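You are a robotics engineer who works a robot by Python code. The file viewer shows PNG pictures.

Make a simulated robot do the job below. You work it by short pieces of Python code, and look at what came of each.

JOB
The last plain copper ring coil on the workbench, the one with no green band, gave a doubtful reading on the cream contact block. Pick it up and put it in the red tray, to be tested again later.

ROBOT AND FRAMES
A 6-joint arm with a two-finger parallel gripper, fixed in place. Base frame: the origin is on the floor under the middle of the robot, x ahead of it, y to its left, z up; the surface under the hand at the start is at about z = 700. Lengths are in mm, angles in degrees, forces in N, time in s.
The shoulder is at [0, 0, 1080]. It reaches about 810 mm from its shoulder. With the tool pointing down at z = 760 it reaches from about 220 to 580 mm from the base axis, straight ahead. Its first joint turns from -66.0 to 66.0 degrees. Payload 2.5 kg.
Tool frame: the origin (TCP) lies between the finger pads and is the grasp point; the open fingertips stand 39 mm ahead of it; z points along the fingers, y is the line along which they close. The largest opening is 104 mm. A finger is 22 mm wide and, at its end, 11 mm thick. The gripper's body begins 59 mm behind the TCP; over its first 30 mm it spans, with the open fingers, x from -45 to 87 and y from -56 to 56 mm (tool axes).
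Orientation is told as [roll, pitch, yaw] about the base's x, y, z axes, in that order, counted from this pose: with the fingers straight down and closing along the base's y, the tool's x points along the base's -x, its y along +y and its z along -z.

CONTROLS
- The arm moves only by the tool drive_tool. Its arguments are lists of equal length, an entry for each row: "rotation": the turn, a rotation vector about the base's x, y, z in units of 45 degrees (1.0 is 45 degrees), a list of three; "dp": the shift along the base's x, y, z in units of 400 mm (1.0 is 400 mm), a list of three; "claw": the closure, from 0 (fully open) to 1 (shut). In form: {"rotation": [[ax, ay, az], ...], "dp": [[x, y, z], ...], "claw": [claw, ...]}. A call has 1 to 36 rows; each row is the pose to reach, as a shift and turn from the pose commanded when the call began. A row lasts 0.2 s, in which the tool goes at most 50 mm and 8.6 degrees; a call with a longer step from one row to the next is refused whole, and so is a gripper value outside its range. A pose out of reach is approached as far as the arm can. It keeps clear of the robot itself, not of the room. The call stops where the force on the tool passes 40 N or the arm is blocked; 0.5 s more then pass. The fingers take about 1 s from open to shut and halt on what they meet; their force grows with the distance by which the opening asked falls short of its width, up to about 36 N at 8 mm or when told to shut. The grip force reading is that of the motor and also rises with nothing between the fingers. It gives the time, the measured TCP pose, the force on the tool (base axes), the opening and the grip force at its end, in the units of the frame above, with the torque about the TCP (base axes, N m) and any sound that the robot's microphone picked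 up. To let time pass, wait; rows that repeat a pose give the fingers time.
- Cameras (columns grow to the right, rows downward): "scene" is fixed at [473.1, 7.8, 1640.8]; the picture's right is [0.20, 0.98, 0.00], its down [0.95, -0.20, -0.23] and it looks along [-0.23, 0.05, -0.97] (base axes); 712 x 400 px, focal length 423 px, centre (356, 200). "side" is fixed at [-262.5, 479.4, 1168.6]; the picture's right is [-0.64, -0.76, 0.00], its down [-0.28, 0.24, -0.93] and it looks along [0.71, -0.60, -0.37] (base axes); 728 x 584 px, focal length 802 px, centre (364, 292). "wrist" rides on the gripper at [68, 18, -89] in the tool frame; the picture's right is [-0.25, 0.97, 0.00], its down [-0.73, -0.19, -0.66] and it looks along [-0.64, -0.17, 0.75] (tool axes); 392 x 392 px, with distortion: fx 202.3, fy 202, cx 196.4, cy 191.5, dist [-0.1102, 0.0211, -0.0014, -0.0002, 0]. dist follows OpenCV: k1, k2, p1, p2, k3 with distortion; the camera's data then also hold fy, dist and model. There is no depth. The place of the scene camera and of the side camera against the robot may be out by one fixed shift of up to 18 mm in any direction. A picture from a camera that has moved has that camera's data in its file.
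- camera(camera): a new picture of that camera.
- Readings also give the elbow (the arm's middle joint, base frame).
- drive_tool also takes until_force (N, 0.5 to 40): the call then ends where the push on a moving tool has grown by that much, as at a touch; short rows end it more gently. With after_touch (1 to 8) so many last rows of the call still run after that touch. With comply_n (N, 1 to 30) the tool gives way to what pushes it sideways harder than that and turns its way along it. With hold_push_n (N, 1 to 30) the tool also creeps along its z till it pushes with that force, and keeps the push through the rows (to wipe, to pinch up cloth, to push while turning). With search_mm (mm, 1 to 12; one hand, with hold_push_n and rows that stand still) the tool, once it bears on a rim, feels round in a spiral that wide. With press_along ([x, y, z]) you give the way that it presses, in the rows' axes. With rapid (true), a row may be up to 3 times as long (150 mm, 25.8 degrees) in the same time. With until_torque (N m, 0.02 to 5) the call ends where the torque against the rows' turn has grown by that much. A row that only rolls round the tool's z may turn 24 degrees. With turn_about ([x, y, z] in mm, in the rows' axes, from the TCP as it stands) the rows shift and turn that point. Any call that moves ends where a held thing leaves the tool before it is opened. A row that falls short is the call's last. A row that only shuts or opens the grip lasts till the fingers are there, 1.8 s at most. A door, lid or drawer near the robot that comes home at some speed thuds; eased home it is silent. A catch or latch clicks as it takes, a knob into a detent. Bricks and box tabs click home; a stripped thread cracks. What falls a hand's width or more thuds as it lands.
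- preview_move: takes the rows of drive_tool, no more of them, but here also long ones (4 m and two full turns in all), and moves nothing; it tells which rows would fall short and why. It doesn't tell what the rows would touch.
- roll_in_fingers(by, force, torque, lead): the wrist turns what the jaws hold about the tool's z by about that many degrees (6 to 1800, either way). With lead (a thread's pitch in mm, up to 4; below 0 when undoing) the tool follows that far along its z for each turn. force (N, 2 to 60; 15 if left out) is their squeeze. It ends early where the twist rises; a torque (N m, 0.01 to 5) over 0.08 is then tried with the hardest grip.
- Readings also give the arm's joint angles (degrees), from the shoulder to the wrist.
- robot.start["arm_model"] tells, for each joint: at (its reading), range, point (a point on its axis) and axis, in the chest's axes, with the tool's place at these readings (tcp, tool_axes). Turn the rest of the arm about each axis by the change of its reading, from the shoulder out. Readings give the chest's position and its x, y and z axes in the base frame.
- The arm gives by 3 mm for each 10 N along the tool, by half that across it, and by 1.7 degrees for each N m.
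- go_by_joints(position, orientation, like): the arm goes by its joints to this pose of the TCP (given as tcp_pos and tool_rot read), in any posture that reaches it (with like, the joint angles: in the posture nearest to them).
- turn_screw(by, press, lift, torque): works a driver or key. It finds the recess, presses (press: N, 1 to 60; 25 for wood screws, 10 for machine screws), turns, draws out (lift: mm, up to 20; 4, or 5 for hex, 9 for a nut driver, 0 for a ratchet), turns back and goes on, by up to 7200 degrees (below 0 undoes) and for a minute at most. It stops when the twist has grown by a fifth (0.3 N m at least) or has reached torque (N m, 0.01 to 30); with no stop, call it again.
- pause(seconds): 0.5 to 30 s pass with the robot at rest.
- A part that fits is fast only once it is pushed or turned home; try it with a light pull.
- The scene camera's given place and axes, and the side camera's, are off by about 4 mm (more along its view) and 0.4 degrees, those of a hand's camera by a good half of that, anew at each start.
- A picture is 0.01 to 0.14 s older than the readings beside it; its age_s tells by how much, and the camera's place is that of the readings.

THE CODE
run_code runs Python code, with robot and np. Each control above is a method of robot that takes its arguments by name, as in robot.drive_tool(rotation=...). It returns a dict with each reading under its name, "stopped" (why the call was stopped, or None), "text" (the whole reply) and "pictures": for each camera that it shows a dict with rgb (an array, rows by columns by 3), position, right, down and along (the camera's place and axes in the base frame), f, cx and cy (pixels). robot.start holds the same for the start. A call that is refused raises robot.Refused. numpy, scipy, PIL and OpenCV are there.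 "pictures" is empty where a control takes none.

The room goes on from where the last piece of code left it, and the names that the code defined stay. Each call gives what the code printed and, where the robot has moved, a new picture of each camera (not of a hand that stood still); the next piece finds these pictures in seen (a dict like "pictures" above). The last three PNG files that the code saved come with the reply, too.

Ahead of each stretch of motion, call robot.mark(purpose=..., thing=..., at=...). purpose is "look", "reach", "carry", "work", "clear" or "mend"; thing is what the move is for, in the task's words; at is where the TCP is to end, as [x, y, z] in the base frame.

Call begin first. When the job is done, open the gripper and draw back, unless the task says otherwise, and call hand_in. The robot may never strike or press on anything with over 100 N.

Request:
begin()

```text
The code runs in /workdir/runs/start0.
time_s: 0.0
tcp_pos: [375.1, -84.7, 1018.0]
tool_rot: [0.0, -0.1, 0.0]
contact_force: [0.5, -0.3, 0.2]
torque: [0.02, 0.03, 0.0]
finger_gap: 103.9
finger_force: 0.0
joint angles: [12.7, 23.3, 0.0, 105.1, -16.3, 60.3, -28.8]
elbow: [150.6, -33.9, 1373.0]
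chest position: [-0.9, -0.5, 1080.5]
chest axes: [[1.0, 0.0, 0.0], [0.0, 1.0, 0.0], [0.0, 0.0, 1.0]]
at 0 s; pictures: scene, wrist, side
```

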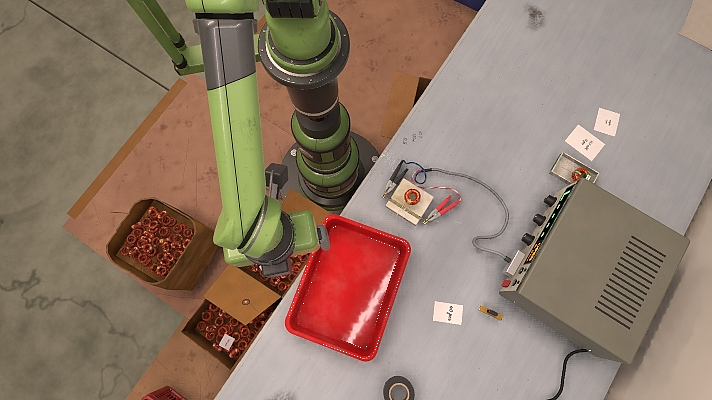

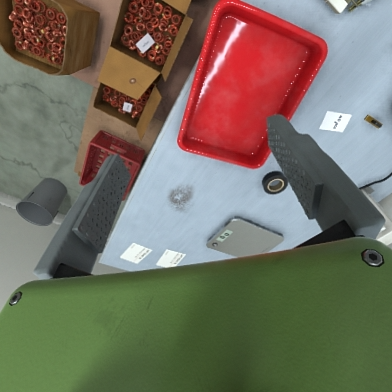

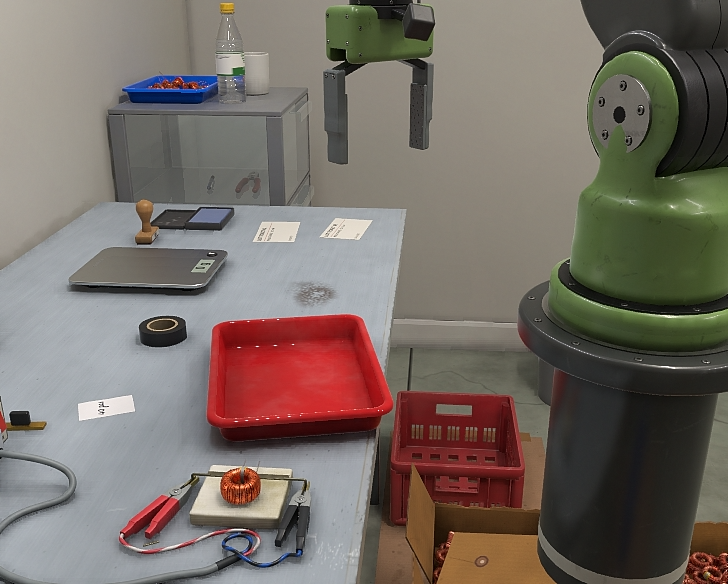

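```python
from PIL import Image
import cv2
P=robot.start['pictures']
for k,v in P.items():
    print(k,{a:b for a,b in v.items() if a!='rgb'})
print({k:v for k,v in robot.start.items() if k!='pictures'})
def crop(p,box,s,name):
    im=Image.fromarray(p['rgb']).crop(box); im=im.resize((im.width*s,im.height*s),Image.BICUBIC); im.save(name)
crop(P['scene'],(370,150,480,240),9,'a.png')
crop(P['scene'],(540,130,620,210),10,'b.png')
crop(P['side'],(160,440,330,560),6,'c.png')
```

```text
scene {'position': array([ 473.1,    7.8, 1640.8]), 'right': array([0.2006, 0.9797, 0.    ]), 'down': array([ 0.9525, -0.1951, -0.234 ]), 'along': array([-0.2293,  0.047 , -0.9722]), 'f': 422.7, 'cx': 356.0, 'cy': 200.0, 'age_s': 0.028}
wrist {'position': array([ 306.8,  -65.6, 1107.8]), 'right': array([2.536e-01, 9.673e-01, 6.000e-04]), 'down': array([ 0.7288, -0.1915,  0.6575]), 'along': array([ 0.6361, -0.1664, -0.7535]), 'f': 202.3, 'cx': 196.4, 'cy': 191.5, 'fy': 202.0, 'dist': array([-0.1102,  0.0211, -0.0014, -0.0002,  0.    ]), 'model': 'radial', 'age_s': 0.052}
side {'position': array([-262.5,  479.4, 1168.6]), 'right': array([-0.6448, -0.7643,  0.    ]), 'down': array([-0.2805,  0.2367, -0.9302]), 'along': array([ 0.711 , -0.5998, -0.367 ]), 'f': 802.3, 'cx': 364.0, 'cy': 292.0, 'age_s': 0.033}
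{'stopped': None, 'text': 'time_s: 0.0\ntcp_pos: [375.1, -84.7, 1018.0]\ntool_rot: [0.0, -0.1, 0.0]\ncontact_force: [0.5, -0.3, 0.2]\ntorque: [0.02, 0.03, 0.0]\nfinger_gap: 103.9\nfinger_force: 0.0\njoint angles: [12.7, 23.3, 0.0, 105.1, -16.3, 60.3, -28.8]\nelbow: [150.6, -33.9, 1373.0]\nchest position: [-0.9, -0.5, 1080.5]\nchest axes: [[1.0, 0.0, 0.0], [0.0, 1.0, 0.0], [0.0, 0.0, 1.0]]', 'time_s': 0.0, 'tcp_pos': [375.1, -84.7, 1018.0], 'tool_rot': [0.0, -0.1, 0.0], 'contact_force': [0.5, -0.3, 0.2], 'torque': [0.02, 0.03, 0.0], 'finger_gap': 103.9, 'finger_force': 0.0, 'joint angles': [12.7, 23.3, 0.0, 105.1, -16.3, 60.3, -28.8], 'elbow': [150.6, -33.9, 1373.0], 'chest position': [-0.9, -0.5, 1080.5], 'chest axes': [[1.0, 0.0, 0.0], [0.0, 1.0, 0.0], [0.0, 0.0, 1.0]], 'arm_model': {'at': [12.69, 23.27, 0.0, 105.12, -16.26, 60.33, -28.84], 'range': [[-64.0, 64.0], [-84.0, 118.0], [0.0, 0.0], [2.0, 147.0], [-164.0, 164.0], [-164.0, 164.0], [-172.0, 172.0]], 'point': [[0.0, 0.0, -115.0], [0.0, 0.0, 0.0], [38.2, -8.6, 90.9], [151.7, -34.2, 292.3], [234.4, -52.8, 260.1], [374.7, -84.4, 146.1], [374.7, -84.5, 82.1]], 'axis': [[0.0, 0.0, -1.0], [0.2197, 0.9756, 0.0], [0.0, 0.0, 0.0], [0.2197, 0.9756, 0.0], [0.7646, -0.1722, -0.6211], [0.4181, 0.7579, -0.5007], [0.0001, -0.0008, -1.0]], 'slides': [False, False, False, False, False, False, False], 'tcp': [374.8, -84.6, -62.4], 'tool_axes': [[-1.0, 0.0005, -0.0001], [0.0005, 1.0, -0.0008], [0.0001, -0.0008, -1.0]]}}
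at 0 s; pictures: a.png, b.png, c.png
```

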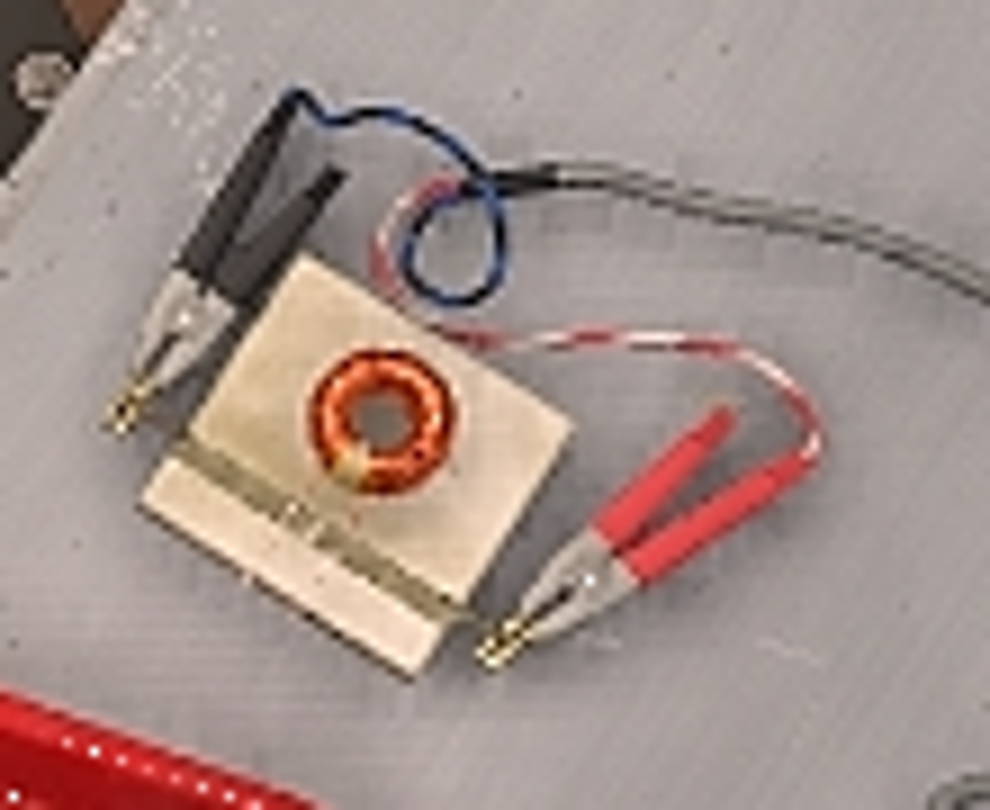

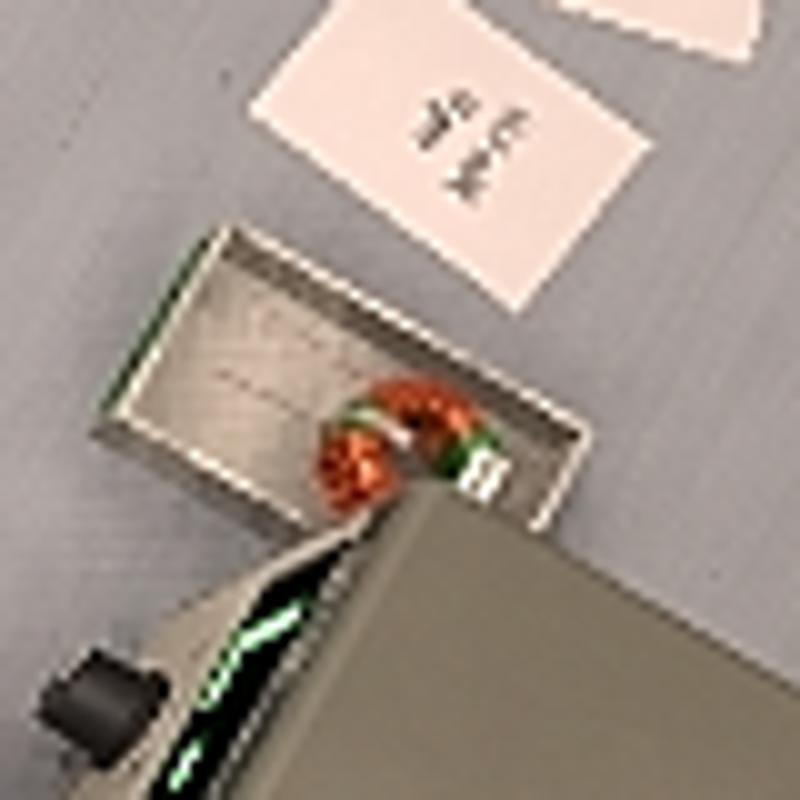

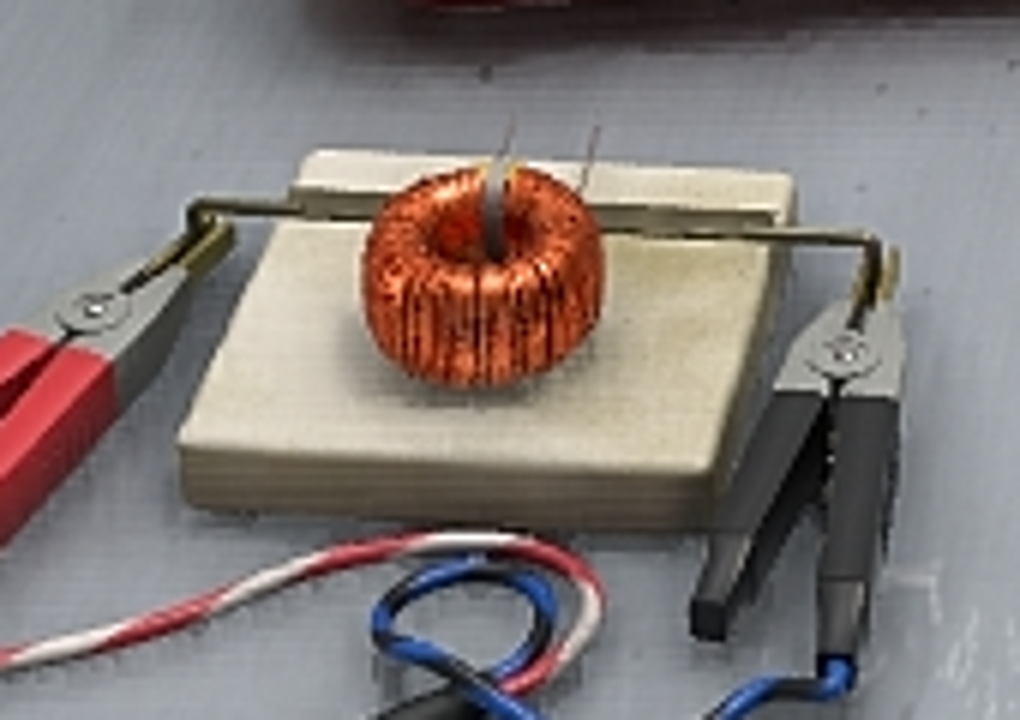

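```python
def ray(p,u,v):
    if 'dist' in p:
        K=np.array([[p['f'],0,p['cx']],[0,p['fy'],p['cy']],[0,0,1]])
        x,y=cv2.undistortPoints(np.array([[[u,v]]],float),K,np.array(p['dist']))[0,0]
    else: x,y=(u-p['cx'])/p['f'],(v-p['cy'])/p['f']
    d=p['along']+x*p['right']+y*p['down']; return np.array(p['position']),d/np.linalg.norm(d)
def onz(p,u,v,z):
    o,d=ray(p,u,v); return o+d*(z-o[2])/d[2]
def tri(*rs):
    A=np.zeros((3,3));b=np.zeros(3)
    for o,d in rs:
        M=np.eye(3)-np.outer(d,d);A+=M;b+=M@o
    x=np.linalg.solve(A,b)
    return x.round(1),[round(float(np.linalg.norm(np.cross(x-o,d))),1) for o,d in rs]
def proj(p,X):
    q=np.array(X,float)-p['position'];c=np.array([q@p['right'],q@p['down'],q@p['along']])
    if 'dist' in p:
        K=np.array([[p['f'],0,p['cx']],[0,p['fy'],p['cy']],[0,0,1]])
        return cv2.projectPoints(c[None],np.zeros(3),np.zeros(3),K,np.array(p['dist']))[0][0,0]
    return np.array([p['cx']+p['f']*c[0]/c[2],p['cy']+p['f']*c[1]/c[2]])
S,D,W=P['scene'],P['side'],P['wrist']
sa=lambda u,v:(370+u/9,150+v/9)
sc=lambda u,v:(160+u/6,440+v/6)
for n,a,c in [('coil top',(382,420),(484,228)),('blk1',(303,252),(715,472)),('blk2',(574,428),(180,440)),('blk3',(415,675),(310,152)),('blk4',(140,497),(795,176)),('pivR',(588,580),(95,310)),('pivB',(185,318),(842,352))]:
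    print(n,tri(ray(S,*sa(*a)),ray(D,*sc(*c))))
print('tape',tri(ray(S,399,391),ray(D,162,324),ray(W,275,183)))
print('paper',tri(ray(S,448,313),ray(D,106,408),ray(W,335,122)),tri(ray(S,448,313),ray(D,106,408)))
crop(S,(270,200,430,380),5,'a.png');crop(D,(190,295,410,455),5,'b.png');crop(W,(160,0,392,200),4,'c.png')
```

```text
coil top (array([278.5, 171.4, 746.5]), [2.0, 2.0])
blk1 (array([228.2, 165.2, 728.2]), [2.3, 2.3])
blk2 (array([285.9, 220.5, 727.6]), [2.3, 2.3])
blk3 (array([338.4, 167.9, 727.9]), [2.0, 2.0])
blk4 (array([281.7, 112.2, 728.3]), [1.7, 1.7])
pivR (array([323.6, 214.6, 727.1]), [2.5, 2.5])
pivB (array([239.4, 133.3, 728. ]), [1.5, 1.5])
tape (array([658.6,  51.5, 729.7]), [5.9, 6.6, 10.5])
paper (array([534.7, 188.8, 708.5]), [6.4, 4.1, 7.9]) (array([533.8, 191.8, 714.8]), [2.4, 2.4])
at 0 s; pictures: a.png, b.png, c.png
```

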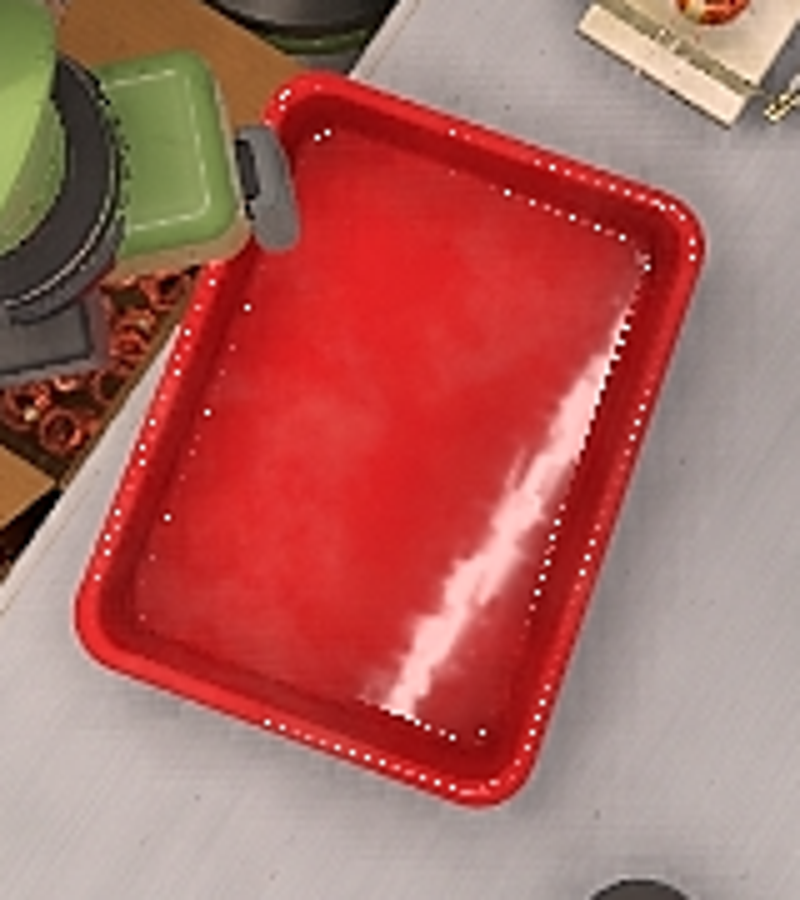

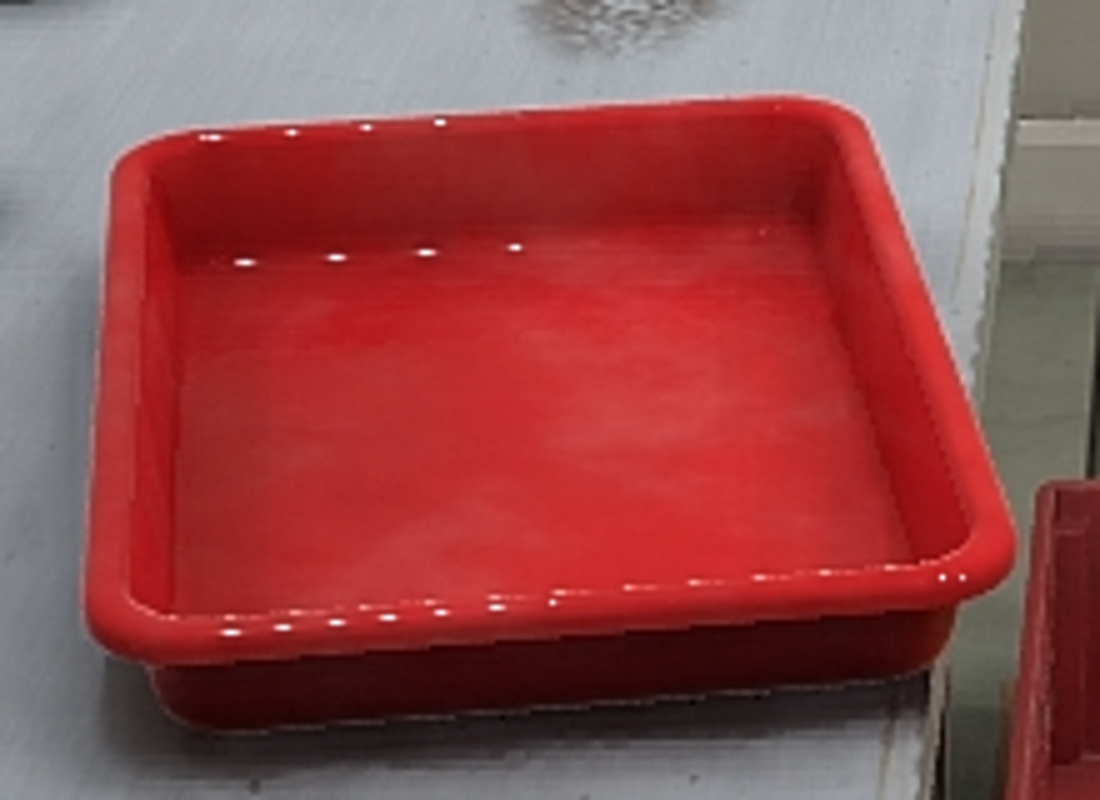

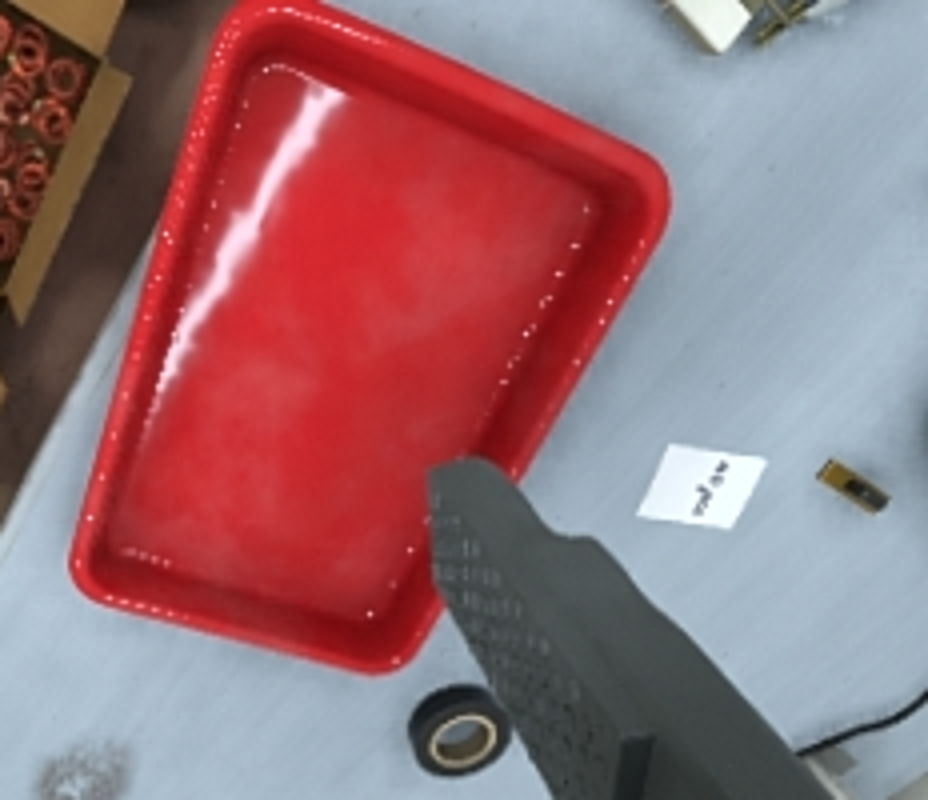

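```python
from PIL import ImageDraw
def ov(p,box,s,name,pts):
    im=Image.fromarray(p['rgb']).crop(box); im=im.resize((im.width*s,im.height*s),Image.BICUBIC); d=ImageDraw.Draw(im)
    for X in pts:
        u,v=proj(p,X);u=(u-box[0])*s;v=(v-box[1])*s
        d.ellipse([u-3,v-3,u+3,v+3],outline=(0,255,255))
    im.save(name)
pts=[(375.1+a,-84.7+b,979) for a in(-11,11) for b in(-63,-52,52,63)]
ov(D,(310,50,450,180),7,'a.png',pts);ov(S,(290,205,350,265),14,'b.png',pts);ov(W,(0,80,392,300),3,'c.png',pts)
wc=lambda u,v:(160+u/4,v/4)
for z in (695,700,705,714):
    print(z,[onz(W,*wc(*q),z).round(1) for q in [(670,444),(767,458),(733,528),(638,514)]], onz(W,*wc(722,52),z+13).round(1))
print([onz(S,*q,714).round(1) for q in [(434.5,301.5),(463,305),(462.5,325),(433,321)]])
print([onz(D,*q,714).round(1) for q in [(132,395),(78,403),(80,421),(135,411)]])
```

```text
695 [array([507.8, 167.8, 695. ]), array([527.2, 224.2, 695. ]), array([566.6, 212.3, 695. ]), array([545.4, 154.6, 695. ])] [337.9 164.  708. ]
700 [array([505.3, 165. , 700. ]), array([524.6, 220.7, 700. ]), array([563.5, 208.9, 700. ]), array([542.5, 151.9, 700. ])] [337.5 161.1 713. ]
705 [array([502.9, 162.2, 705. ]), array([521.9, 217.2, 705. ]), array([560.3, 205.6, 705. ]), array([539.6, 149.2, 705. ])] [337.1 158.2 718. ]
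714 [array([498.5, 157.1, 714. ]), array([517.1, 210.9, 714. ]), array([554.7, 199.5, 714. ]), array([534.4, 144.4, 714. ])] [336.4 153.1 727. ]
[array([506.1, 171.9, 714. ]), array([525.3, 229.6, 714. ]), array([564.7, 218. , 714. ]), array([544.4, 159.1, 714. ])]
[array([542.6, 153.8, 714. ]), array([564.8, 209.2, 714. ]), array([524.4, 223.1, 714. ]), array([505.8, 167.4, 714. ])]
at 0 s; pictures: a.png, b.png, c.png
```

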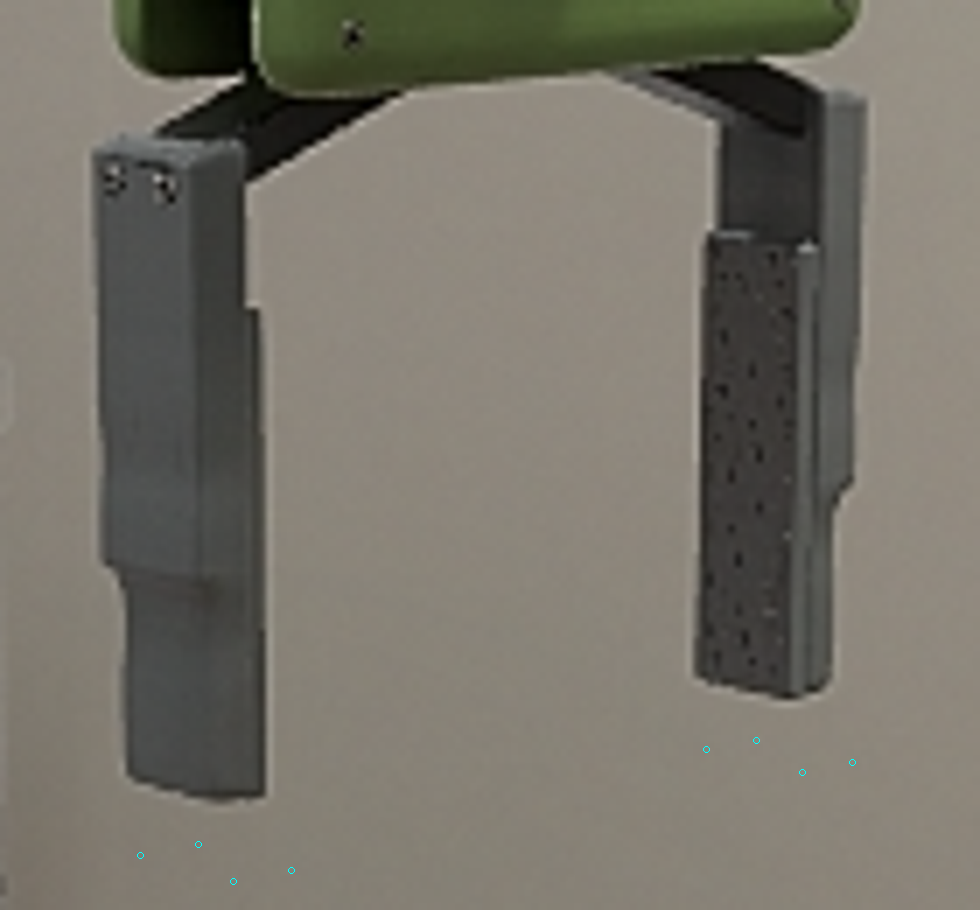

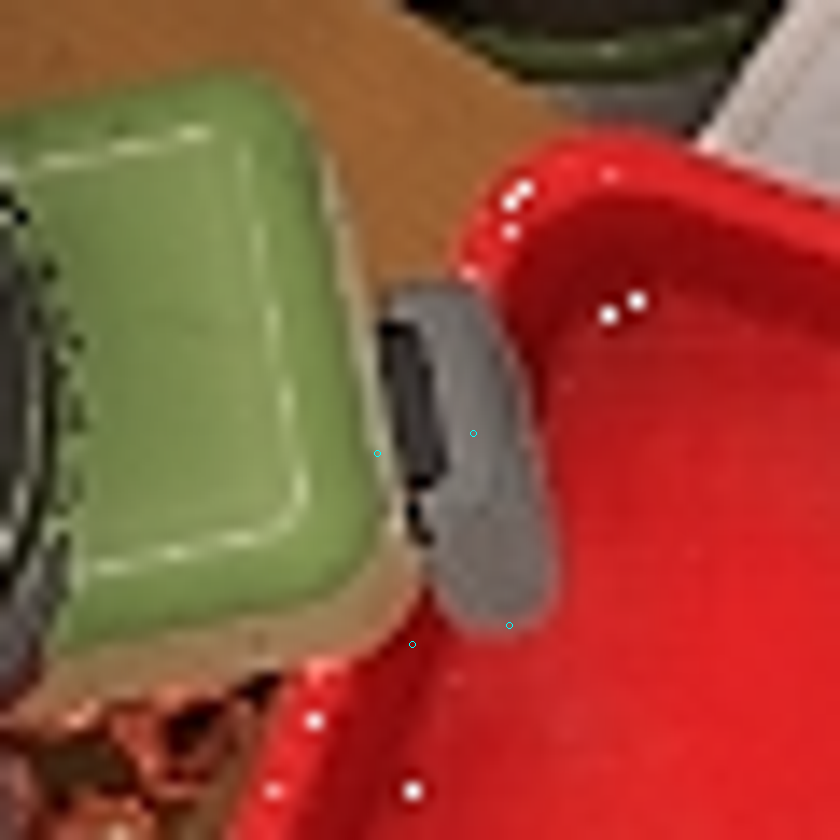

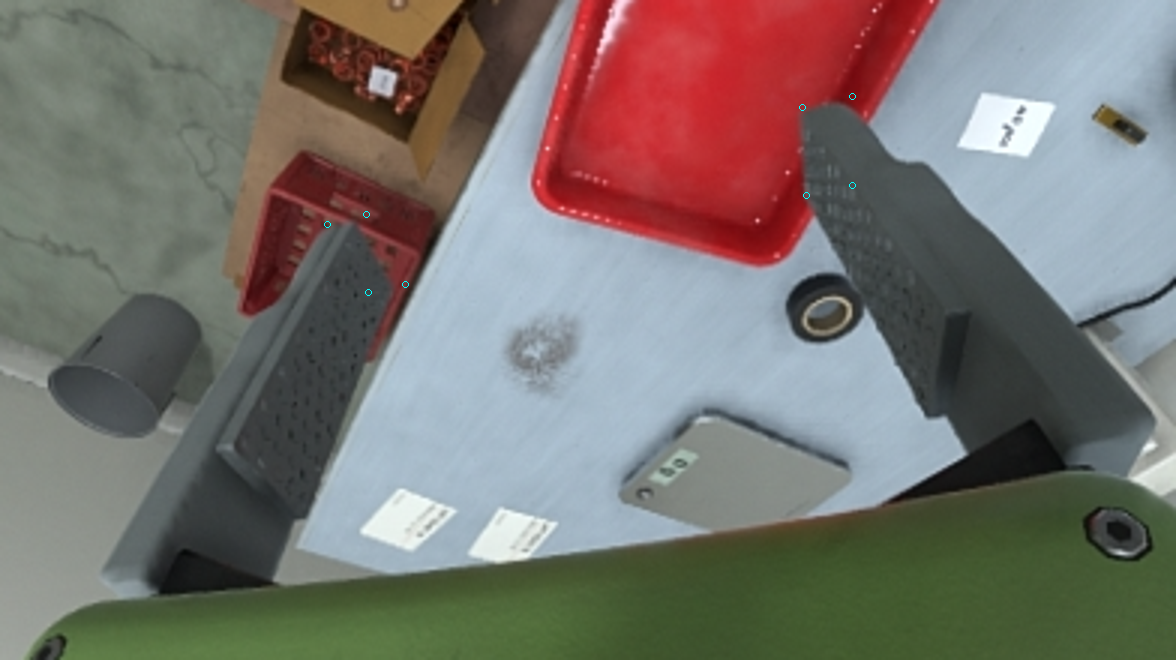

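```python
from scipy.spatial.transform import Rotation as R
cmd={'p':np.array([375.1,-84.7,1018.0]),'yaw':0.0,'c':0.0}
def rows(p,yaw,c,n,via=None):
    t=np.arange(1,n+1)/n; s=t*t*(3-2*t)
    p=np.array(p,float);p0=cmd['p']
    if via is None: X=p0+np.outer(s,p-p0)
    else:
        a,b=[np.array(v,float) for v in via]
        X=np.outer((1-s)**3,p0)+np.outer(3*s*(1-s)**2,a)+np.outer(3*s*s*(1-s),b)+np.outer(s**3,p)
    return dict(dp=((X-p0)/400).tolist(),rotation=[[0,0,float(k*(yaw-cmd['yaw'])/45)] for k in s],claw=[float(cmd['c']+k*(c-cmd['c'])) for k in s])
def go(p,yaw,c,n,via=None,**kw):
    r=robot.drive_tool(**rows(p,yaw,c,n,via),**kw)
    cmd.update(p=np.array(p,float),yaw=yaw,c=c); print(r['text']); return r
T=[277.5,166,830];via=[[350,0,1000],[277.5,166,930]]
pv=robot.preview_move(**rows(T,-48,0.46,16,via));print(pv['text'])
```

```text
every row is in reach
at 0 s; pictures: scene, wrist, side
```

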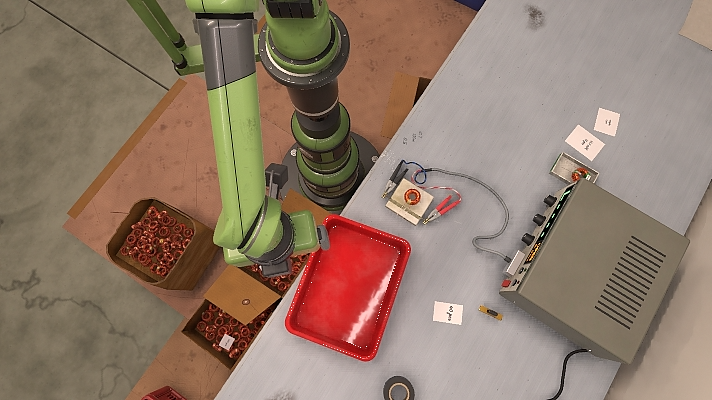

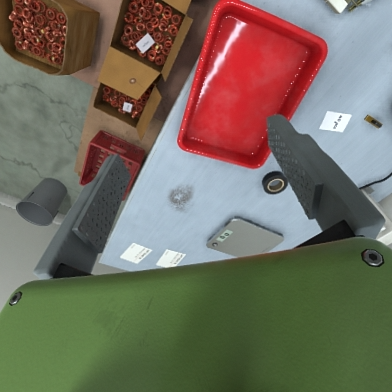

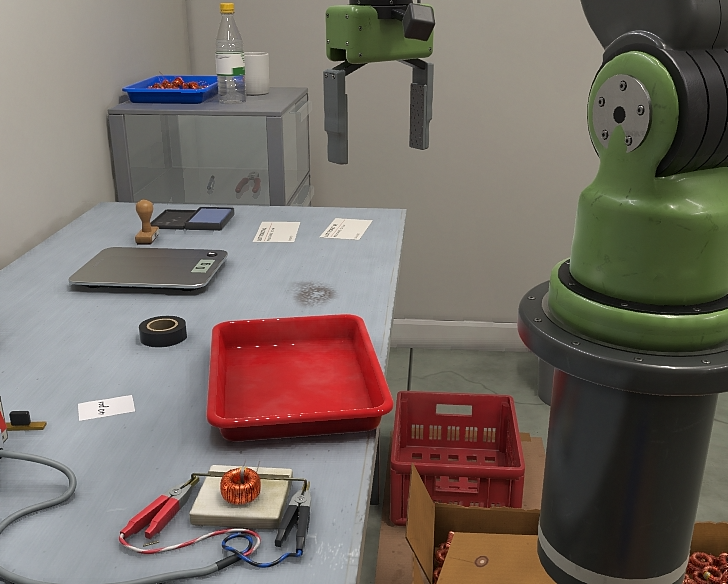

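```python
robot.mark(purpose='reach',thing='plain copper ring coil',at=T)
r=go(T,-48,0.46,16,via)
```

```text
time_s: 3.8
tcp_pos: [276.8, 165.0, 829.8]
tool_rot: [0.0, -0.1, -47.9]
contact_force: [-0.1, 0.0, -0.6]
torque: [0.01, -0.01, 0.02]
finger_gap: 56.2
finger_force: 0.1
joint angles: [-31.0, 43.9, 0.0, 125.8, -3.6, 12.0, 76.3]
elbow: [212.8, 126.2, 1299.2]
joints allow a turn about the tool's z of: [100.0, -250.0]
chest position: [-0.9, -0.5, 1080.5]
chest axes: [[1.0, 0.0, 0.0], [0.0, 1.0, 0.0], [0.0, 0.0, 1.0]]
at 4 s; pictures: scene, wrist, side
```

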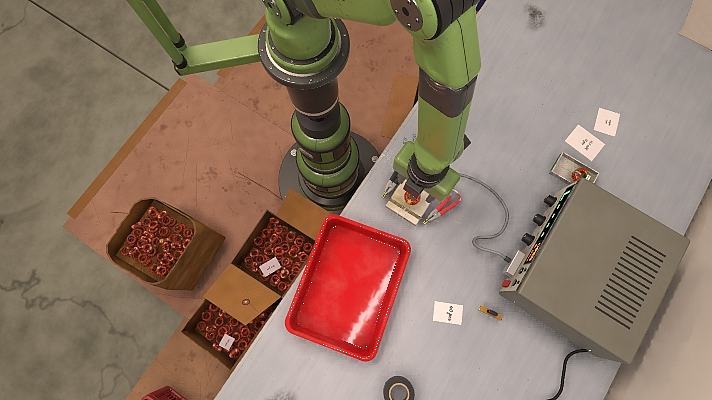

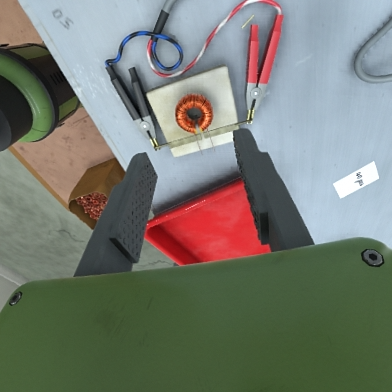

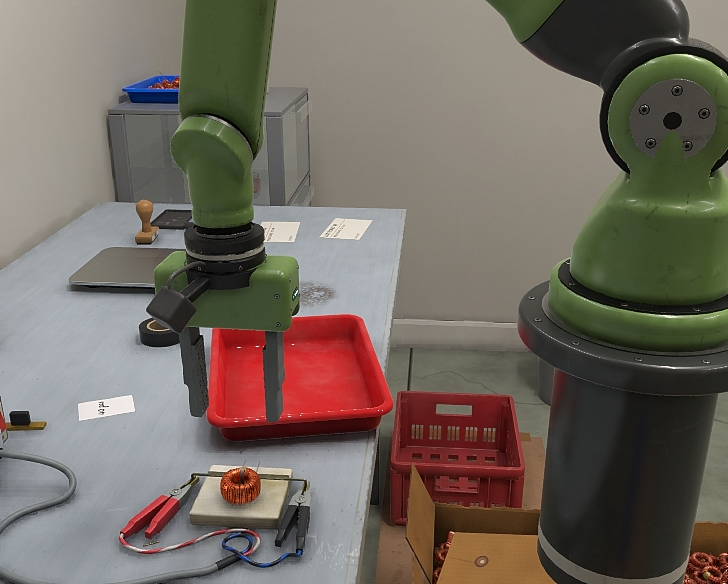

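```python
S1,D1,W1=seen['scene'],seen['side'],seen['wrist']
print({a:b for a,b in W1.items() if a!='rgb'})
def toolpts(r,loc):
    Rm=R.from_euler('xyz',r['tool_rot'],degrees=True).as_matrix()@np.diag([-1,1,-1])
    return [np.array(r['tcp_pos'])+Rm@np.array(q,float) for q in loc]
g=r['finger_gap']/2
pts=toolpts(r,[(a,b,39) for a in(-11,11) for b in(-g-11,-g,g,g+11)])
sh=np.array([-1,-3,-13.])
def shf(p,s=sh): q=dict(p);q['position']=p['position']+s;return q
ov(shf(D1),(160,320,330,540),5,'a.png',pts);ov(W1,(110,50,290,230),6,'b.png',pts+[(277.5,166,733)])
```

```text
{'position': array([245.2, 229. , 921.2]), 'right': array([ 0.8869,  0.4619, -0.0032]), 'down': array([ 0.3497, -0.6668,  0.658 ]), 'along': array([ 0.3019, -0.5847, -0.753 ]), 'f': 202.3, 'cx': 196.4, 'cy': 191.5, 'fy': 202.0, 'dist': array([-0.1102,  0.0211, -0.0014, -0.0002,  0.    ]), 'model': 'radial', 'age_s': 0.038}
at 4 s; pictures: a.png, b.png
```

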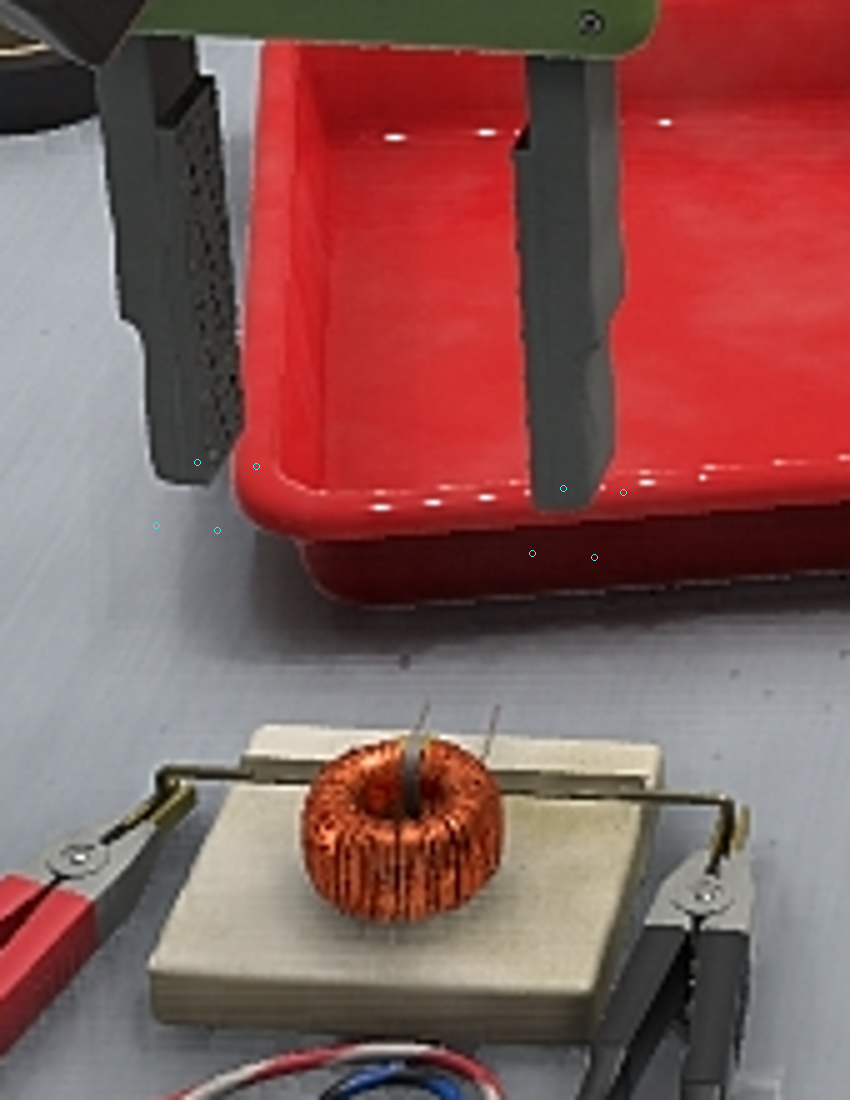

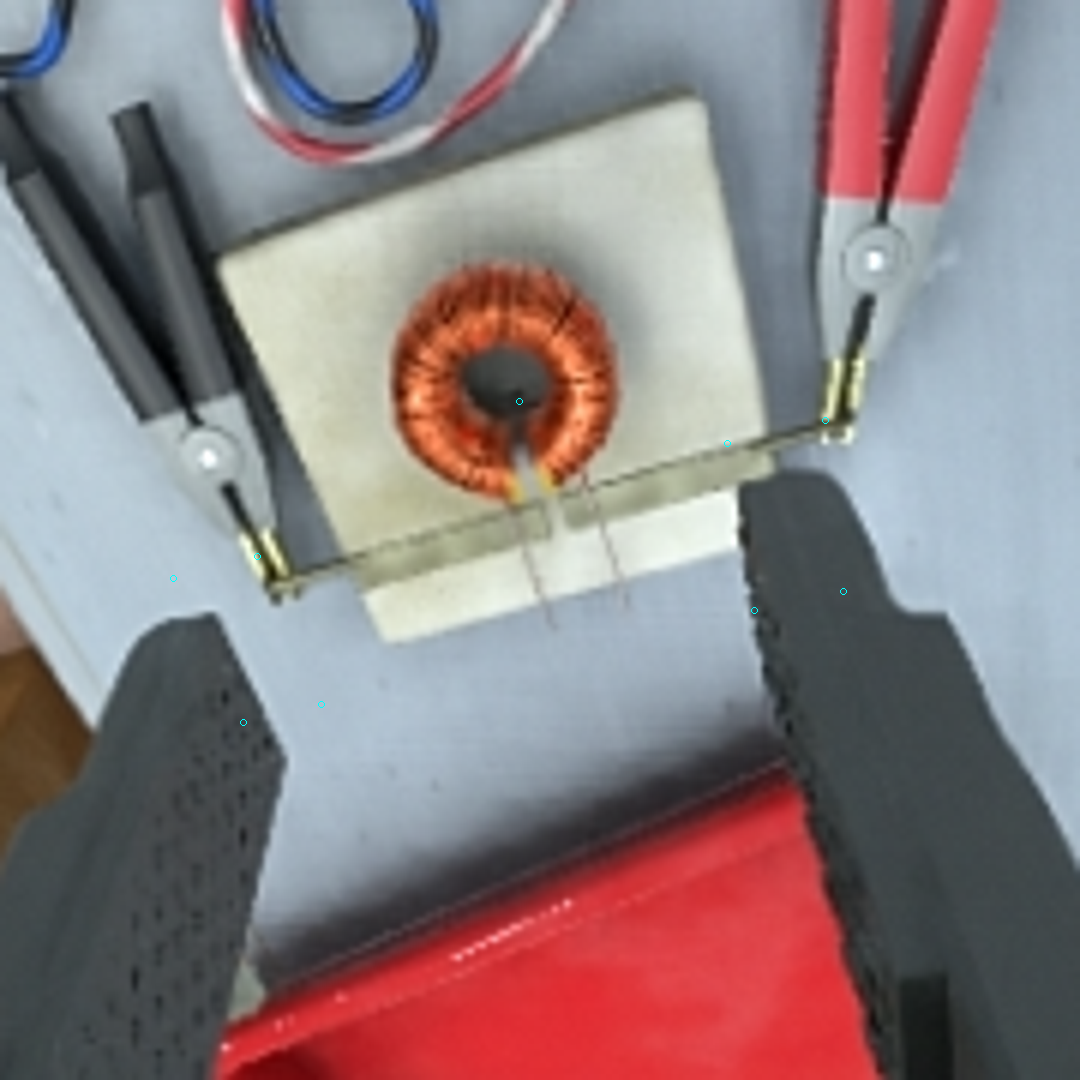

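```python
wb=lambda u,v:(110+u/6,50+v/6)
def intool(r,p,uv,y):
    Rm=R.from_euler('xyz',r['tool_rot'],degrees=True).as_matrix()@np.diag([-1,1,-1])
    o,d=ray(p,*uv);o=Rm.T@(o-r['tcp_pos']);d=Rm.T@d
    return (o+d*(y-o[1])/d[1]).round(1)
print('now',intool(r,W1,wb(216,613),-g),intool(r,W1,wb(287,763),-g),intool(r,W1,wb(738,482),g))
print('start',intool(robot.start,W,(355/3,80+224/3),-52),intool(robot.start,W,(392/3,80+280/3),-52),intool(robot.start,W,(803/3,80+110/3),52),intool(robot.start,W,(805/3,80+192/3),52))
F=[('coil top',(382,420),(484,228),(507,400)),('blk1',(303,252),(715,472),(218,265)),('blk2',(574,428),(180,440),(703,95)),('blk4',(140,497),(795,176),(386,646)),('pivR',(588,580),(95,310),(875,260)),('pivB',(185,318),(842,352),(209,458))]
from scipy.optimize import least_squares
def res(x):
    out=[]
    for i,(n,a,c,w) in enumerate(F):
        X=x[6+3*i:9+3*i]
        out+=list(proj(shf(S,x[:3]),X)-sa(*a))+list(proj(shf(D,x[3:6]),X)-sc(*c))+list(proj(W1,X)-wb(*w))
    return np.r_[np.array(out)/0.5,(x[:3]-x[3:6])/6]
x0=np.r_[sh,sh,np.concatenate([tri(ray(S,*sa(*a)),ray(D,*sc(*c)))[0]+sh for n,a,c,w in F])]
o=least_squares(res,x0);print(o.x[:6].round(1),o.cost);print(o.x[6:].reshape(-1,3).round(1))
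for n,a,c,w in F: print(n,tri(ray(shf(D),*sc(*c)),ray(W1,*wb(*w))))
for z in(728,731,734):print(onz(W1,*wb(507,400),z))
print([onz(W1,*wb(*q),724).round(1) for q in[(392,400),(619,370),(505,382)]])
print('strip',[onz(W1,*wb(*q),721).round(1) for q in[(355,562),(760,442)]])
ta=lambda u,v:(270+u/5,200+v/5);tb=lambda u,v:(190+u/5,295+v/5)
for a,b in [((290,85),(1000,570)),((690,210),(105,635)),((510,790),(130,155)),((88,645),(845,110))]:print(tri(ray(shf(S,o.x[:3]),*ta(*a)),ray(shf(D,o.x[3:6]),*tb(*b))))
```

```text
now [ 14.2 -28.1  20.5] [ -6.3 -28.1  20.4] [ 9.5 28.1 31.9]
start [ 12.6 -52.   31.9] [ -5.7 -52.   34. ] [10.7 52.  38.6] [-10.7  52.   40.3]
[ -4.5  -7.1 -11.8  -4.   -2.7  -8.2] 5.245018531285703
[[275.2 166.2 736.7]
 [226.3 158.7 717.1]
 [282.3 215.3 717.9]
 [279.3 106.2 718.1]
 [320.  208.8 717.2]
 [236.4 127.7 718.2]]
coil top (array([275.8, 166.3, 733.9]), [0.7, 0.7])
blk1 (array([226.7, 158.8, 714.6]), [0.9, 0.9])
blk2 (array([283. , 215.6, 714.9]), [0.2, 0.2])
blk4 (array([280.2, 106. , 715.5]), [1.5, 1.5])
pivR (array([321.3, 208.8, 713.6]), [0.7, 0.7])
pivB (array([236.5, 128.1, 716.4]), [1.7, 1.7])
[276.52413173 163.57443756 728.        ]
[276.03773217 164.59036245 731.        ]
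[275.55133261 165.60628733 734.        ]
[array([260.3, 153.5, 724. ]), array([291. , 175.2, 724. ]), array([275.5, 164.8, 724. ])]
strip [array([266.8, 121.5, 721. ]), array([319.3, 175. , 721. ])]
(array([282.7, -22.6, 735.1]), [0.1, 0.1])
(array([372.1, 136.1, 739.7]), [3.5, 3.5])
(array([581.8,  10.6, 738.7]), [0.6, 0.6])
(array([ 491.1, -148.7,  736.5]), [3.8, 3.8])
at 4 s; pictures: none, as the robot has not moved
```

```python
G=[276.2,165.9,748]
pv=robot.preview_move(**rows(G,-48,0.46,9));print(pv['text'])
if 'every row is in reach' in pv['text']:
    robot.mark(purpose='reach',thing='plain copper ring coil',at=G)
    r=go(G,-48,0.46,9)
    crop(r['pictures']['side'],(160,400,330,560),6,'a.png') if 'side' in r['pictures'] else None
    crop(r['pictures']['wrist'],(100,70,300,270),5,'b.png') if 'wrist' in r['pictures'] else None
```

```text
every row is in reach
time_s: 6.0
tcp_pos: [276.2, 167.2, 746.3]
tool_rot: [0.0, 0.0, -47.9]
contact_force: [-0.2, -0.2, 0.4]
torque: [-0.01, 0.01, 0.0]
finger_gap: 56.2
finger_force: 0.0
joint angles: [-31.1, 59.2, 0.0, 121.1, -2.4, -0.1, 81.3]
elbow: [256.4, 153.2, 1227.8]
joints allow a turn about the tool's z of: [250.0, -360.0]
chest position: [-0.9, -0.5, 1080.5]
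chest axes: [[1.0, 0.0, 0.0], [0.0, 1.0, 0.0], [0.0, 0.0, 1.0]]
at 6 s; pictures: scene, wrist, side
```

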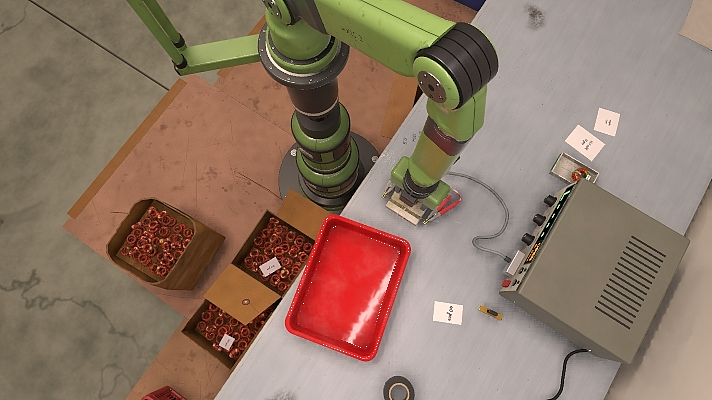

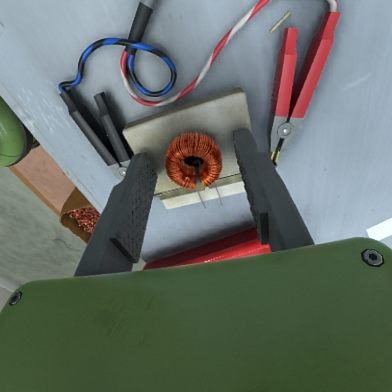

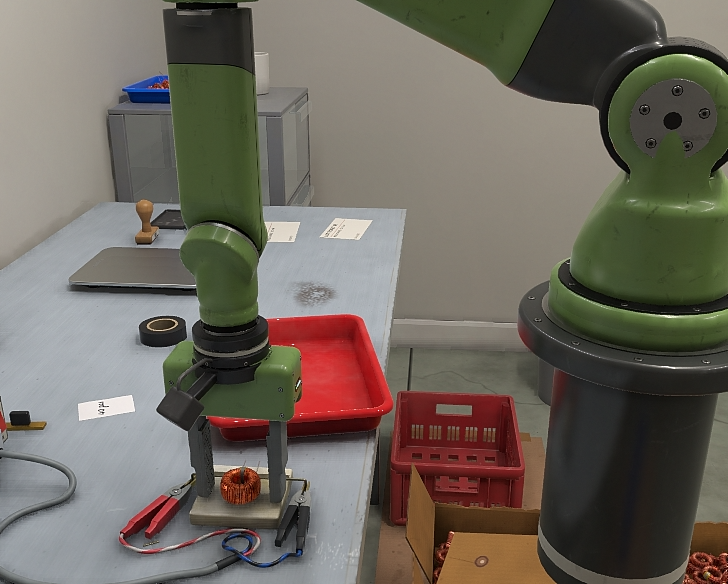

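```python
D2,W2=seen['side'],seen['wrist']
robot.mark(purpose='reach',thing='plain copper ring coil',at=G)
cl=[0.54,0.61,0.67,0.72,0.74]
r=robot.drive_tool(dp=[[0,0,0]]*5,rotation=[[0,0,0]]*5,claw=cl);cmd['c']=cl[-1];print(r['text']);rg=r
D3=robot.camera(camera='side')['pictures']['side'];W3=robot.camera(camera='wrist')['pictures']['wrist']
crop(D3,(160,400,330,560),6,'a.png');crop(W3,(100,70,300,270),5,'b.png')
```

```text
time_s: 7.8
tcp_pos: [276.8, 168.0, 747.0]
tool_rot: [-0.1, 0.0, -47.9]
contact_force: [0.3, -0.2, -0.2]
mean force: [-0.13, -0.08, 0.06]
torque: [-0.02, -0.01, 0.05]
finger_gap: 36.8
finger_force: 35.6
joint angles: [-31.1, 59.1, 0.0, 121.1, -2.2, -0.1, 81.4]
elbow: [254.8, 151.7, 1223.4]
joints allow a turn about the tool's z of: [250.0, -360.0]
chest position: [-0.9, -0.5, 1080.5]
chest axes: [[1.0, 0.0, 0.0], [0.0, 1.0, 0.0], [0.0, 0.0, 1.0]]
at 8 s; pictures: scene, wrist, side, a.png, b.png
```

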